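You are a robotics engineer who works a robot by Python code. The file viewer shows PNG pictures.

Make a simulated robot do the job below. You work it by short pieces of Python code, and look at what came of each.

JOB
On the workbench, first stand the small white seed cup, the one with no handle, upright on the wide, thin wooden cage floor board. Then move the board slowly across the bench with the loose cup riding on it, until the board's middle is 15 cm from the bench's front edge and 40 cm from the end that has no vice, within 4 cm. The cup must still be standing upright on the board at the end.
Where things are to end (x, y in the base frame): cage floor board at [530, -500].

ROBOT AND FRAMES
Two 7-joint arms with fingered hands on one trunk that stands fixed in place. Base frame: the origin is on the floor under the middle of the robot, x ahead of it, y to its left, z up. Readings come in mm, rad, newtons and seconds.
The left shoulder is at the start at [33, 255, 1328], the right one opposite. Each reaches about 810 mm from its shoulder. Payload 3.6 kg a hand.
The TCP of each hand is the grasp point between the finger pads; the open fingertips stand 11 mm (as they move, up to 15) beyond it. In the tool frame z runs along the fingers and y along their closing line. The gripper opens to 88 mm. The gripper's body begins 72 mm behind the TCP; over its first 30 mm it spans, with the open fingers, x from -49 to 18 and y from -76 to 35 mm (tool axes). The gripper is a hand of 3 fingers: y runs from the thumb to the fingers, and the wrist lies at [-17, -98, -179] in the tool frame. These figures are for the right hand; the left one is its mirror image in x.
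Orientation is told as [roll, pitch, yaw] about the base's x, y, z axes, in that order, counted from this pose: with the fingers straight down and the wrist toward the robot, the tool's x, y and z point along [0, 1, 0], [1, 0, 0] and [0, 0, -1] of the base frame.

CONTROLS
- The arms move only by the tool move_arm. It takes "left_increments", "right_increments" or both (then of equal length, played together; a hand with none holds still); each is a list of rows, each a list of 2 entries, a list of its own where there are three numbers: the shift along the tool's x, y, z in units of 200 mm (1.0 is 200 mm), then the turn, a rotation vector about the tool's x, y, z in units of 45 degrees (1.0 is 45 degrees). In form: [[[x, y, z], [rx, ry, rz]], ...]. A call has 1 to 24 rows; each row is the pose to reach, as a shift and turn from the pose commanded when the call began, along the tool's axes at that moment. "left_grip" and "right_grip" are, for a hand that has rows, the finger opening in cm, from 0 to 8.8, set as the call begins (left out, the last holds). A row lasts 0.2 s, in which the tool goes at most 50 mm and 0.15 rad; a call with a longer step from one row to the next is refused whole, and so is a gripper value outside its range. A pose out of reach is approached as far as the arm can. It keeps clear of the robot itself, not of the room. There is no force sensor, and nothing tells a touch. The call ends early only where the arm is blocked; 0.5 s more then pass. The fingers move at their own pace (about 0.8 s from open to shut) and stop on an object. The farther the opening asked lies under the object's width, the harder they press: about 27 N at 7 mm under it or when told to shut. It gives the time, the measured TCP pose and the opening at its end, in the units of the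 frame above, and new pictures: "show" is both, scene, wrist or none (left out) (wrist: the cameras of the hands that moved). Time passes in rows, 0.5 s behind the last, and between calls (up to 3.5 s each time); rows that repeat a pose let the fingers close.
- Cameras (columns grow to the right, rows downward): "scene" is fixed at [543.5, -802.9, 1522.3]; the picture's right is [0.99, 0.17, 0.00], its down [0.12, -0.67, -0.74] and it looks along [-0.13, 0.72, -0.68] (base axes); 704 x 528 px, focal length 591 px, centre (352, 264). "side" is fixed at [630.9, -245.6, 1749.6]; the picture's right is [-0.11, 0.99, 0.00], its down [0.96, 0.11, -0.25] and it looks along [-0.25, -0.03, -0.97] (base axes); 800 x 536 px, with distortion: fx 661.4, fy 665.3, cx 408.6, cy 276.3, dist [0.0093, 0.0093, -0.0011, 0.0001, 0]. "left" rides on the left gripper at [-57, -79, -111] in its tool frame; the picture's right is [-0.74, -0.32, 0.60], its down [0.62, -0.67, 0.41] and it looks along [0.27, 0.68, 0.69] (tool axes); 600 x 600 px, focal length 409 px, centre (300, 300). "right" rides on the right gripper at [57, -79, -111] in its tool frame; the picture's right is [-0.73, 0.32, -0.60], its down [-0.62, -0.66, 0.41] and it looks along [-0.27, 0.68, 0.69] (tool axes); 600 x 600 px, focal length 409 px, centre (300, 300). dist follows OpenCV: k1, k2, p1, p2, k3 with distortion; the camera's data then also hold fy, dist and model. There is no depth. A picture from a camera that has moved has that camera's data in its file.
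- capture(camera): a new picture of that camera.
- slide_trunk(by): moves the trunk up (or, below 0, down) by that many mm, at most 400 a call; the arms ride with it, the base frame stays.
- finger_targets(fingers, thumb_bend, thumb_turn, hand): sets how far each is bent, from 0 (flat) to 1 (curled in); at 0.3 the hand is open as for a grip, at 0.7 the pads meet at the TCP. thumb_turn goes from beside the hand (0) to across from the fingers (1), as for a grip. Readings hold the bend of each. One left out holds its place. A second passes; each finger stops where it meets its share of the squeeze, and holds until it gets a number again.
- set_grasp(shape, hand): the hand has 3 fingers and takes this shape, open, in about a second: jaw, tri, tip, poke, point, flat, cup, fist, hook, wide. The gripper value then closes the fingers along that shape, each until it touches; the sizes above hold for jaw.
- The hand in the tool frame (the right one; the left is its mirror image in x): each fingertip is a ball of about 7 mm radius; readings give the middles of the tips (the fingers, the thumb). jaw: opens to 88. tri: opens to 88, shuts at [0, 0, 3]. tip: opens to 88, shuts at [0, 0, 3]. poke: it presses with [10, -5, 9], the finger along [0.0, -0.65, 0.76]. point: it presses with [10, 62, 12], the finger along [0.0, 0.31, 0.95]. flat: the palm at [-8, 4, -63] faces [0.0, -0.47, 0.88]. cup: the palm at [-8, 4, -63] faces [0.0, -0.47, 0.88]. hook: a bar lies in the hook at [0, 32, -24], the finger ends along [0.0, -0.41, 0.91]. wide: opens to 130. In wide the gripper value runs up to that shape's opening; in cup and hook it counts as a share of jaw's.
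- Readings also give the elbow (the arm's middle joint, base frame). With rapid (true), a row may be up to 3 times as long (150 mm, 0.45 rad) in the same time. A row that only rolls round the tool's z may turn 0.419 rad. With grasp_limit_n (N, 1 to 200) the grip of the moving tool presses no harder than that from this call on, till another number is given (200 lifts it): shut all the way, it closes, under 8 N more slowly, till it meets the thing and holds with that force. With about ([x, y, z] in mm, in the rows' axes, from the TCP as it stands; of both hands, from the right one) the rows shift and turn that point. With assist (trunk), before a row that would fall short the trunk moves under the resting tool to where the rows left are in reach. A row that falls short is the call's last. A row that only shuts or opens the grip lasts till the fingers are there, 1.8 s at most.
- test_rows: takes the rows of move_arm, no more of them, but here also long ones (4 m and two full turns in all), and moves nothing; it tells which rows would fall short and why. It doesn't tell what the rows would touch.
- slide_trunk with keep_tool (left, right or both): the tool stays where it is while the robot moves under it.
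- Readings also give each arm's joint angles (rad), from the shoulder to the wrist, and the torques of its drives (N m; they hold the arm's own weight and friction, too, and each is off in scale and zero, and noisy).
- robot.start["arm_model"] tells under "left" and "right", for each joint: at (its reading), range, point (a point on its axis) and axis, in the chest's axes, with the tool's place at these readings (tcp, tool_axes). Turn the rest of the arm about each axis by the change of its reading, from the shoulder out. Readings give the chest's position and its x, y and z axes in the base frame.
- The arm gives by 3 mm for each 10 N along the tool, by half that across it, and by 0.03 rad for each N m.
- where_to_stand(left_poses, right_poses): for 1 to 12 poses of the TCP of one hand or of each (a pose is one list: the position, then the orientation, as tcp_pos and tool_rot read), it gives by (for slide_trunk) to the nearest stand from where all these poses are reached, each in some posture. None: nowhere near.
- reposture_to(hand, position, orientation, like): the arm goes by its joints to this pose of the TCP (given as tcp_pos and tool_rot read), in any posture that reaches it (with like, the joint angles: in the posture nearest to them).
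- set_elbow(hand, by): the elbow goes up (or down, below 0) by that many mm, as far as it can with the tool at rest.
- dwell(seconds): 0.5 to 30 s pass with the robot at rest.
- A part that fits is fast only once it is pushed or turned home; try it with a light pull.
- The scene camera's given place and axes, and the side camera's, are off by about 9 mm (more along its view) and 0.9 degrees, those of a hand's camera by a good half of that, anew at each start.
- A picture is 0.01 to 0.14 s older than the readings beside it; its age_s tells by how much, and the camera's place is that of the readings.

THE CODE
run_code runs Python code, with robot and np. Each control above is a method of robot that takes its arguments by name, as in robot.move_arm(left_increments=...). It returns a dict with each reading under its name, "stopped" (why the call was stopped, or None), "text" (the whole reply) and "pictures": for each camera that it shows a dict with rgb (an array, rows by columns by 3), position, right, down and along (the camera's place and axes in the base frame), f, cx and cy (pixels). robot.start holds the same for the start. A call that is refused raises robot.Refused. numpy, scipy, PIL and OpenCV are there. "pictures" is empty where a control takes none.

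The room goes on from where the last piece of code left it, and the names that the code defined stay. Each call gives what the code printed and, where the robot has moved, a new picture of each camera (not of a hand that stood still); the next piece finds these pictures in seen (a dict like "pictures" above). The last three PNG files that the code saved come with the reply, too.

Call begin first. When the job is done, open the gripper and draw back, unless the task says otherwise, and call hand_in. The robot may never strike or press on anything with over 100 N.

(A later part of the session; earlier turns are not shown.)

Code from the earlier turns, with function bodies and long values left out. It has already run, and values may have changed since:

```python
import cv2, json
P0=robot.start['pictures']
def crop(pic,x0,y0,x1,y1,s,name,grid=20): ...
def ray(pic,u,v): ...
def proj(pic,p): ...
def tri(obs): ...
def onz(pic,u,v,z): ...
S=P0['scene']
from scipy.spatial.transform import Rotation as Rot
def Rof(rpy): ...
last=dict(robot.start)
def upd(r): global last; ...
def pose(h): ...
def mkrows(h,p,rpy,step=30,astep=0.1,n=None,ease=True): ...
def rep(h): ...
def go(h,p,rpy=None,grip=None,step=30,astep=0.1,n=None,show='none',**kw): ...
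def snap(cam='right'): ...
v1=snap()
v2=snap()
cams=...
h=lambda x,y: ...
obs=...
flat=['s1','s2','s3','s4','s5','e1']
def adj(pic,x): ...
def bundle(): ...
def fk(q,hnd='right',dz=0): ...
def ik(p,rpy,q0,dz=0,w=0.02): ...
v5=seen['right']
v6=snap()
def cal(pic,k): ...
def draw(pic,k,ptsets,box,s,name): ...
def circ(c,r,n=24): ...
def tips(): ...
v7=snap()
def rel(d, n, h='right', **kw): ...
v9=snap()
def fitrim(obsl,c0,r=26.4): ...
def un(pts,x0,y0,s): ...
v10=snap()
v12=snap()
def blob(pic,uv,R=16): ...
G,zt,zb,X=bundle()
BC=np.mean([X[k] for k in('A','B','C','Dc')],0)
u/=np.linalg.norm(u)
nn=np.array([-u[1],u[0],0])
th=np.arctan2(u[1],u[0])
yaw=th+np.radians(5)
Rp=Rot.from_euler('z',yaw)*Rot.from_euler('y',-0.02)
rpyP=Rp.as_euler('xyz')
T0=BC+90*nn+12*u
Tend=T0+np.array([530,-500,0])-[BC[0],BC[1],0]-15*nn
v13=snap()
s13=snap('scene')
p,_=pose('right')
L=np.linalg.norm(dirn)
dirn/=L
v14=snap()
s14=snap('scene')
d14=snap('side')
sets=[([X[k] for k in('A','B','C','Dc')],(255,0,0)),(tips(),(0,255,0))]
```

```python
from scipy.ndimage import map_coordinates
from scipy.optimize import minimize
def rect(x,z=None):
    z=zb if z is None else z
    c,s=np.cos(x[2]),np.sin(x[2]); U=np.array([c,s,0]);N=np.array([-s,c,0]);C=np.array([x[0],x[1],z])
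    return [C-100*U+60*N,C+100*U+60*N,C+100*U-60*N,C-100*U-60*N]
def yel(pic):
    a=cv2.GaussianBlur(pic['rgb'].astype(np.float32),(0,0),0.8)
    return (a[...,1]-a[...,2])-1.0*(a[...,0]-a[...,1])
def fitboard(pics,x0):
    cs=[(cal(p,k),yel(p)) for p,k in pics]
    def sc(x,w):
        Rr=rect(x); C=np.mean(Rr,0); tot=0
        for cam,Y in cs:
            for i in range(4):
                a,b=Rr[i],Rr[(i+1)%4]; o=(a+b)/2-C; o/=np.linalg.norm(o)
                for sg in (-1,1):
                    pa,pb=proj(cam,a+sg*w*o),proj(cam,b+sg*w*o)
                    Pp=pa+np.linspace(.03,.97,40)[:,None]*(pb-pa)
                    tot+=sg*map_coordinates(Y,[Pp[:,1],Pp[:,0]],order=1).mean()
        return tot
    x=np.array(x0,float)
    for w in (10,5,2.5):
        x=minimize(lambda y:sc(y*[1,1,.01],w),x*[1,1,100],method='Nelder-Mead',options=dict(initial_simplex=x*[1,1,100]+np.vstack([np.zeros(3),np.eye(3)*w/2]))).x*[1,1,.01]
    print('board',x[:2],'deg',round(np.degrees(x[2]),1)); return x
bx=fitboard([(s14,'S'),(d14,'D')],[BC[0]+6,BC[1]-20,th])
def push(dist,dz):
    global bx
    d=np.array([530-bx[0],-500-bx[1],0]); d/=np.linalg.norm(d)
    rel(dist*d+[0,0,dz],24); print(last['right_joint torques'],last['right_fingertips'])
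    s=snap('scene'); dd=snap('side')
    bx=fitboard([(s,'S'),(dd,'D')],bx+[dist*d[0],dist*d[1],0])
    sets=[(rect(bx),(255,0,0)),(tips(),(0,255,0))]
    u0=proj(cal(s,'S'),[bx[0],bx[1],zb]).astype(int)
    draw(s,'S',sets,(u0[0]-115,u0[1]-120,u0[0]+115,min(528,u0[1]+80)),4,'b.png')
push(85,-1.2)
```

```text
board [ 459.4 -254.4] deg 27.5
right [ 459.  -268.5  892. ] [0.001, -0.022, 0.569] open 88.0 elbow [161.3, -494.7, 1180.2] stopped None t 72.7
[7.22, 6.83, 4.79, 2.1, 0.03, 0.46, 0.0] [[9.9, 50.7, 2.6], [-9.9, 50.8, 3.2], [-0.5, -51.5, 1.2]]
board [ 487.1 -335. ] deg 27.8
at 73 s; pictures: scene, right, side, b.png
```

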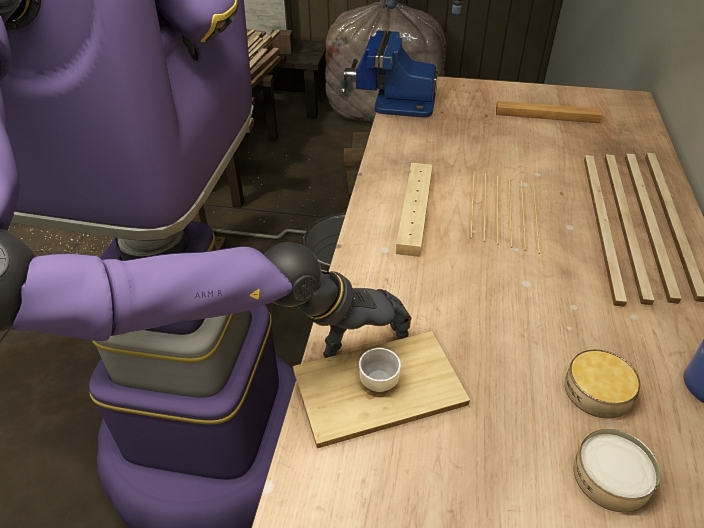

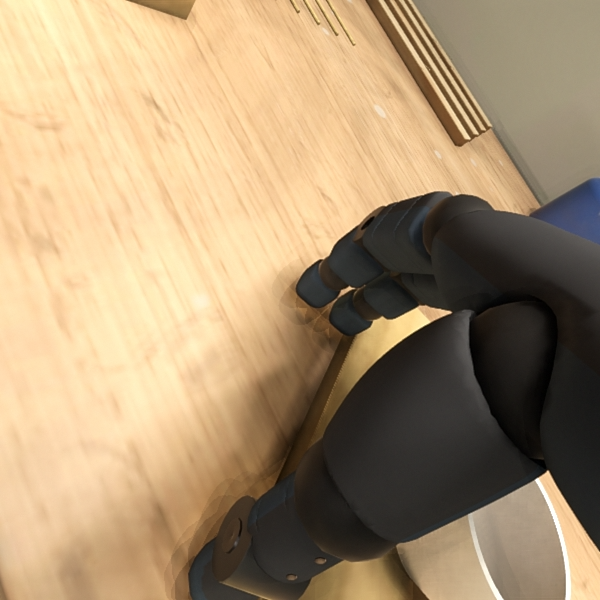

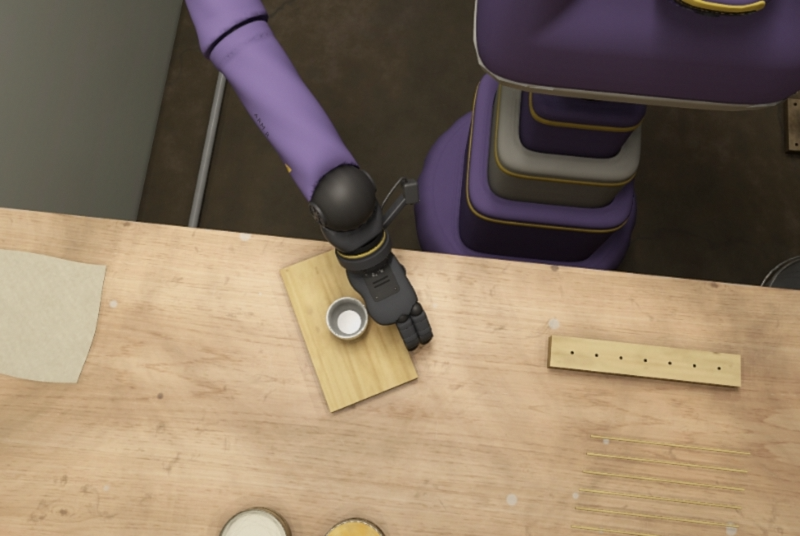

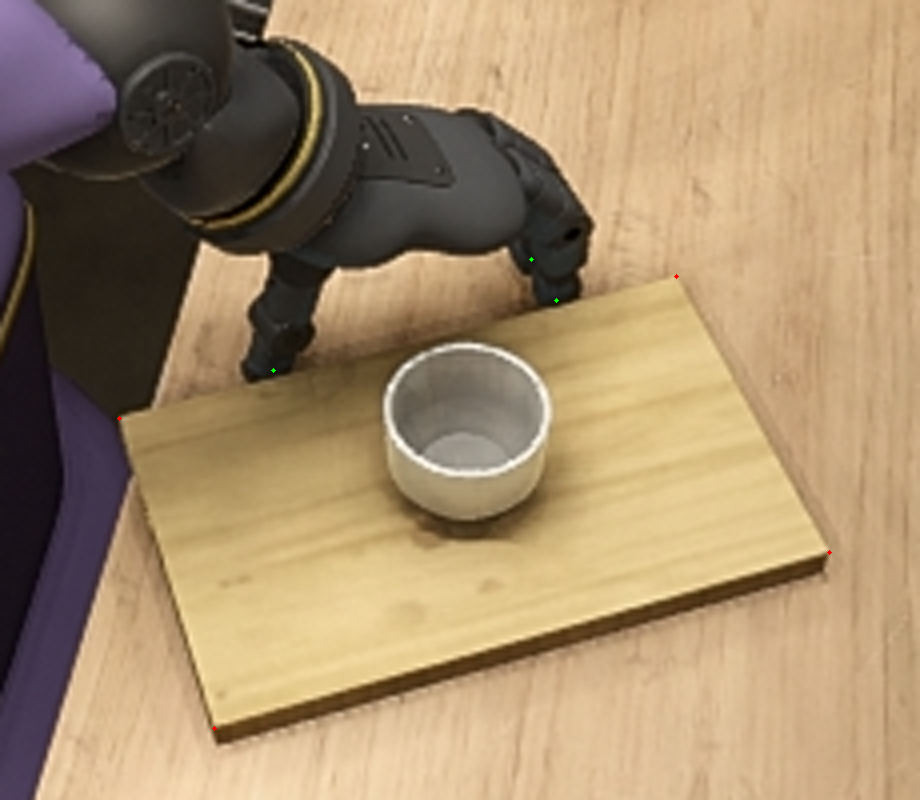

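```python
push(85,1.0)
```

```text
right [ 481.5 -350.8  893.6] [0.003, -0.02, 0.567] open 88.0 elbow [160.5, -510.3, 1203.7] stopped None t 77.7
[7.64, 6.74, 5.28, 1.24, 0.1, 0.45, 0.0] [[9.9, 50.7, 2.6], [-9.9, 50.8, 3.2], [-0.5, -51.5, 1.2]]
board [ 512.6 -414.9] deg 27.8
at 78 s; pictures: scene, right, side, b.png
```

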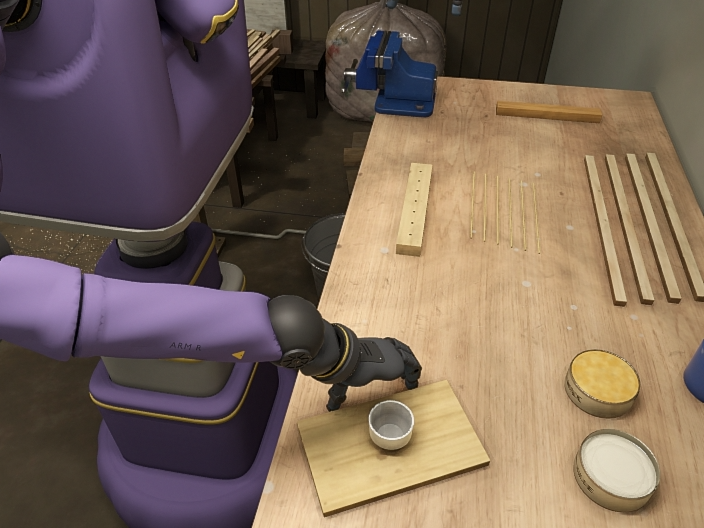

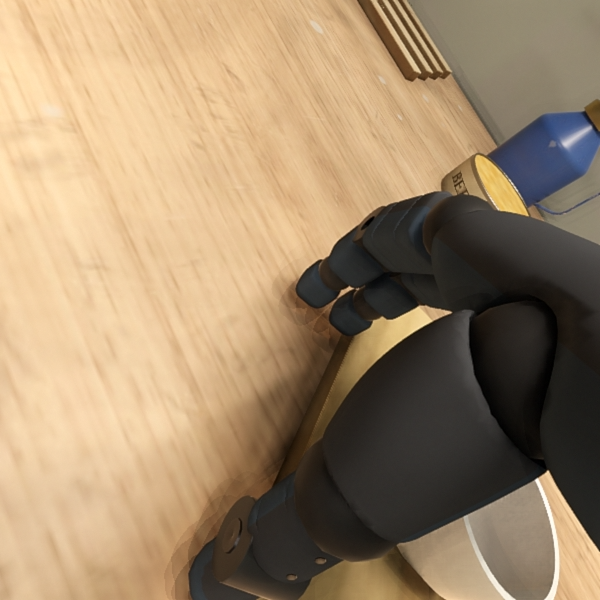

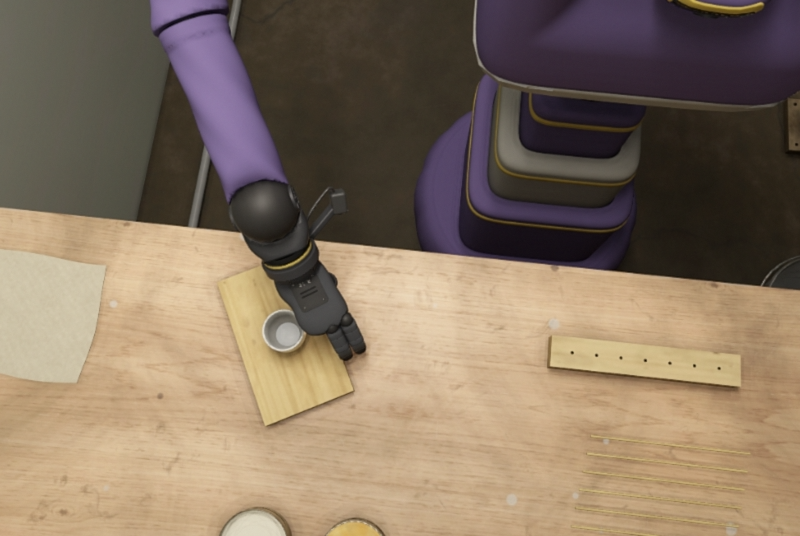

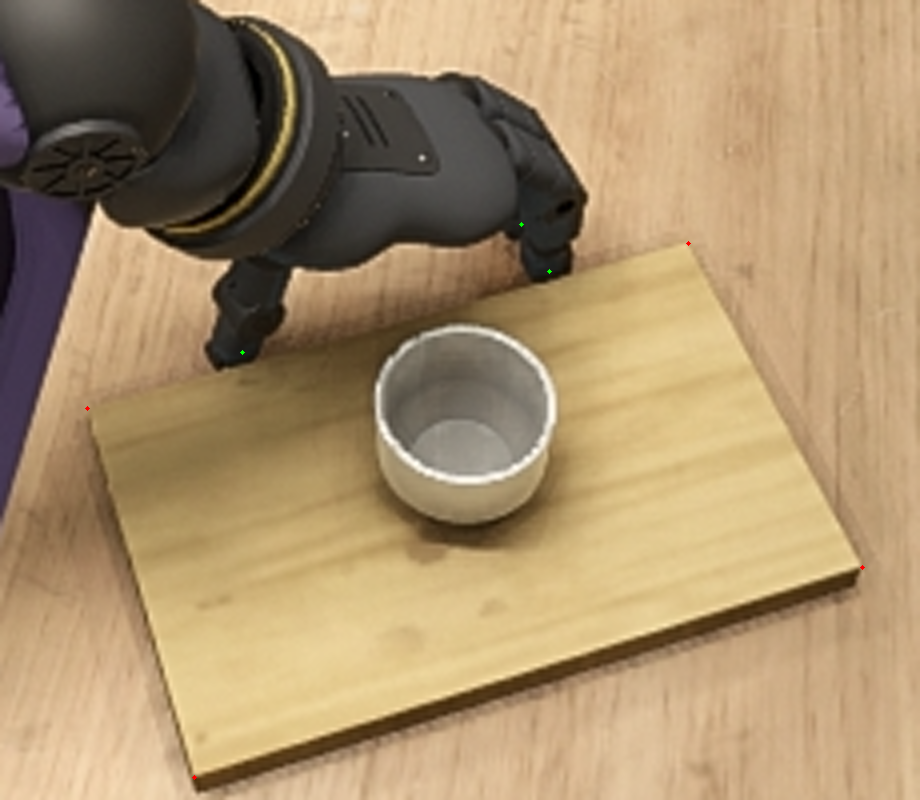

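```python
d=np.array([527.5-bx[0],-500.5-bx[1],0])
rel(d,24)
rel(22*nn,6)
rel([0,0,110],10)
s=snap('scene'); dd=snap('side')
bx=fitboard([(s,'S'),(dd,'D')],[530,-500,bx[2]])
```

```text
right [ 496.  -436.8  893.3] [0.002, -0.019, 0.568] open 87.3 elbow [157.6, -513.5, 1203.7] stopped None t 82.8
right [ 485.1 -415.7  894.5] [0.002, -0.021, 0.567] open 87.5 elbow [151.1, -519.3, 1210.6] stopped None t 84.4
right [ 486.8 -417.9 1002.4] [0.002, -0.021, 0.567] open 87.5 elbow [134.7, -540.8, 1256.3] stopped None t 86.8
board [ 533.8 -498.2] deg 28.0
at 87 s; pictures: scene, right, side
```

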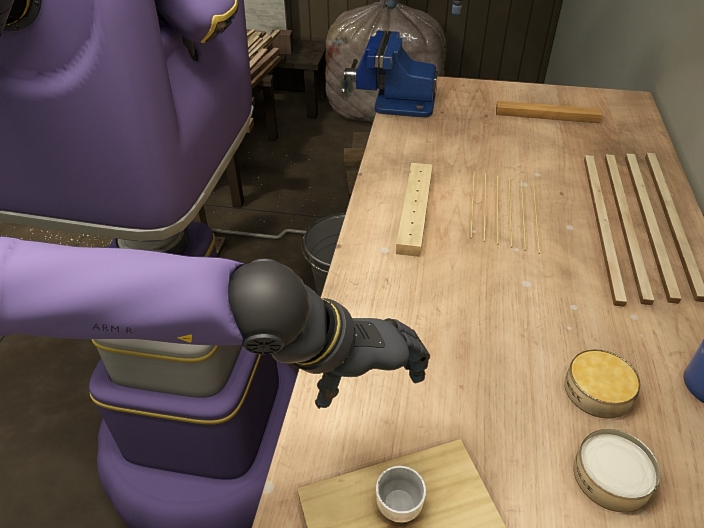

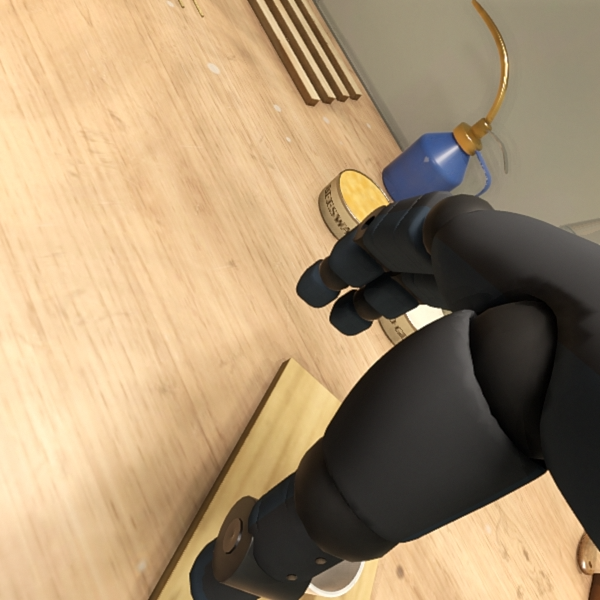

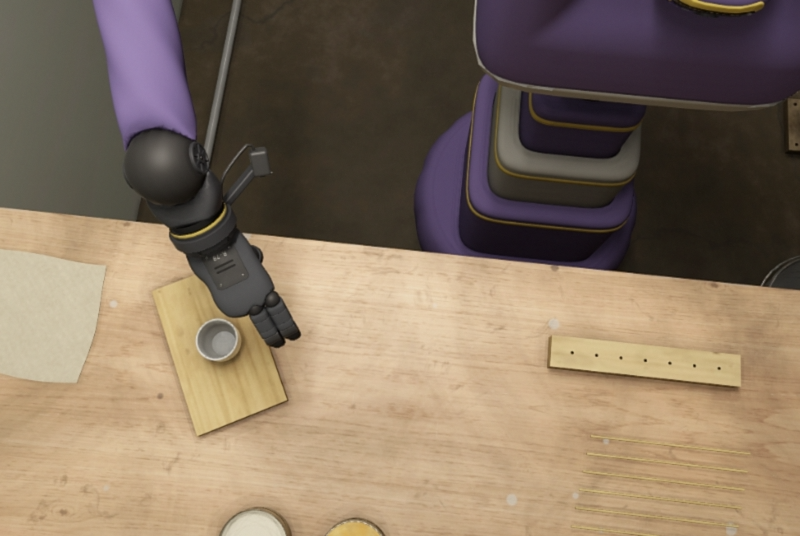

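```python
print(robot.test_rows(right_increments=mkrows('right',[430,-330,1090],[0,0,0.3]))['text'])
go('right',[430,-330,1090],[0,0,0.3])
upd(robot.dwell(seconds=2))
s=snap('scene'); dd=snap('side')
bx=fitboard([(dd,'D')],bx)
cD=cal(dd,'D')
print('front edge',[onz(cD,*q,zt) for q in((30,210.5),(200,228),(340,242))])
print('end',[onz(cal(P0['right'],'R'),*q,zt) for q in((433,540),(429,595))], [onz(cal(v1,'R'),*q,zt) for q in((577,540),(577,590))])
draw(dd,'D',[(rect(bx),(255,0,0)),([[530,-500,zb]],(0,0,255))],(110,200,340,460),4,'a.png')
```

```text
every row is in reach
right fingertips at the last pose, as now bent (base frame): [[474.0, -305.0, 1089.0], [480.0, -325.0, 1089.0], [379.0, -346.0, 1090.0]]
right [ 427.6 -330.  1093.5] [0.002, -0.003, 0.298] open 87.5 elbow [109.2, -558.2, 1290.9] stopped None t 88.5
board [ 533.7 -497.7] deg 27.9
front edge [array([ 377.9, -789.9,  882.2]), array([ 377.2, -553.6,  882.2]), array([ 376.2, -359.7,  882.2])]
end [array([ 477.9, -901.4,  882.2]), array([ 413.2, -904.1,  882.2])] [array([ 779.6, -901.7,  882.2]), array([ 705.4, -898.9,  882.2])]
at 90 s; pictures: scene, right, side, a.png
```

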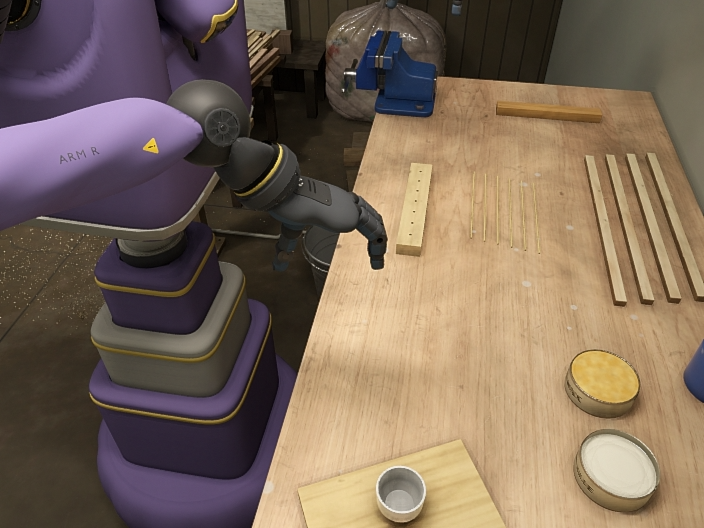

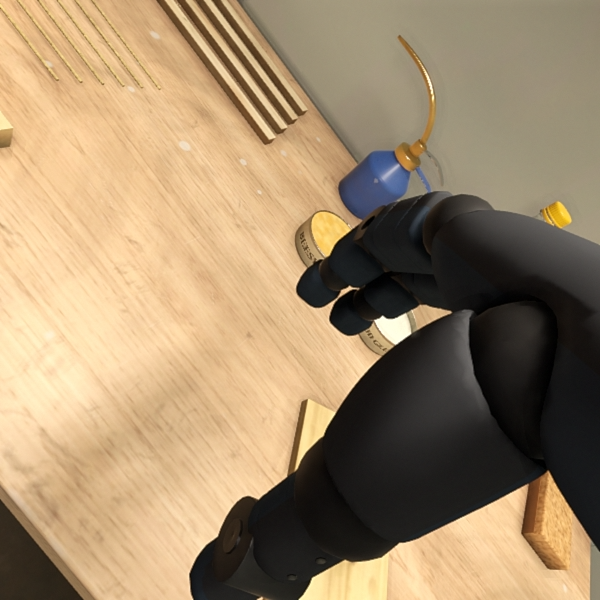

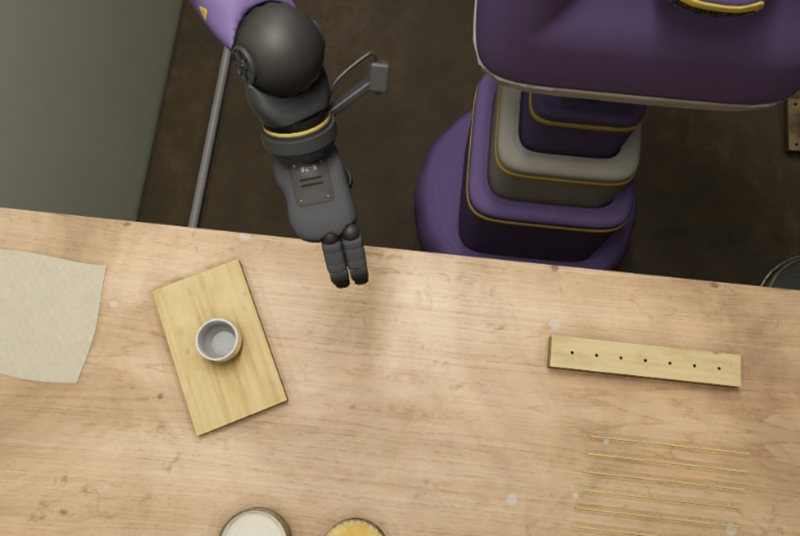

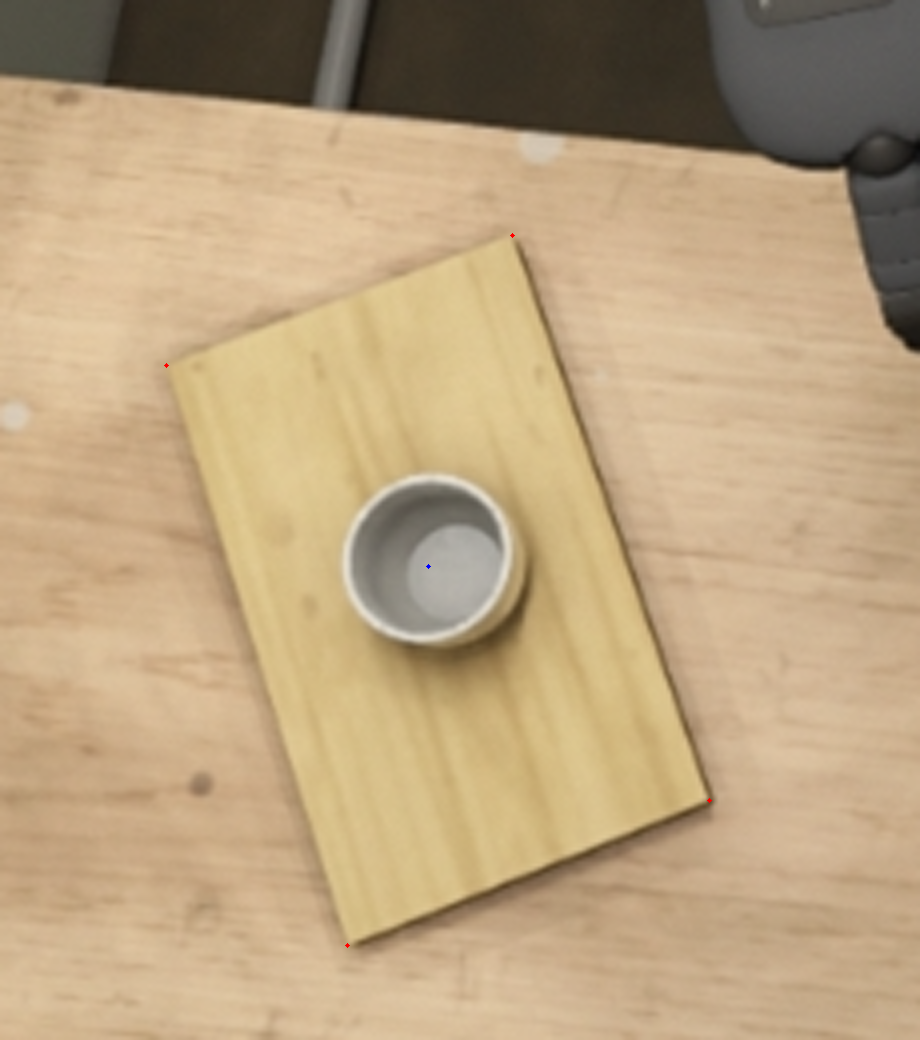

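Request:
hand_in()

```text
Handed in.
```

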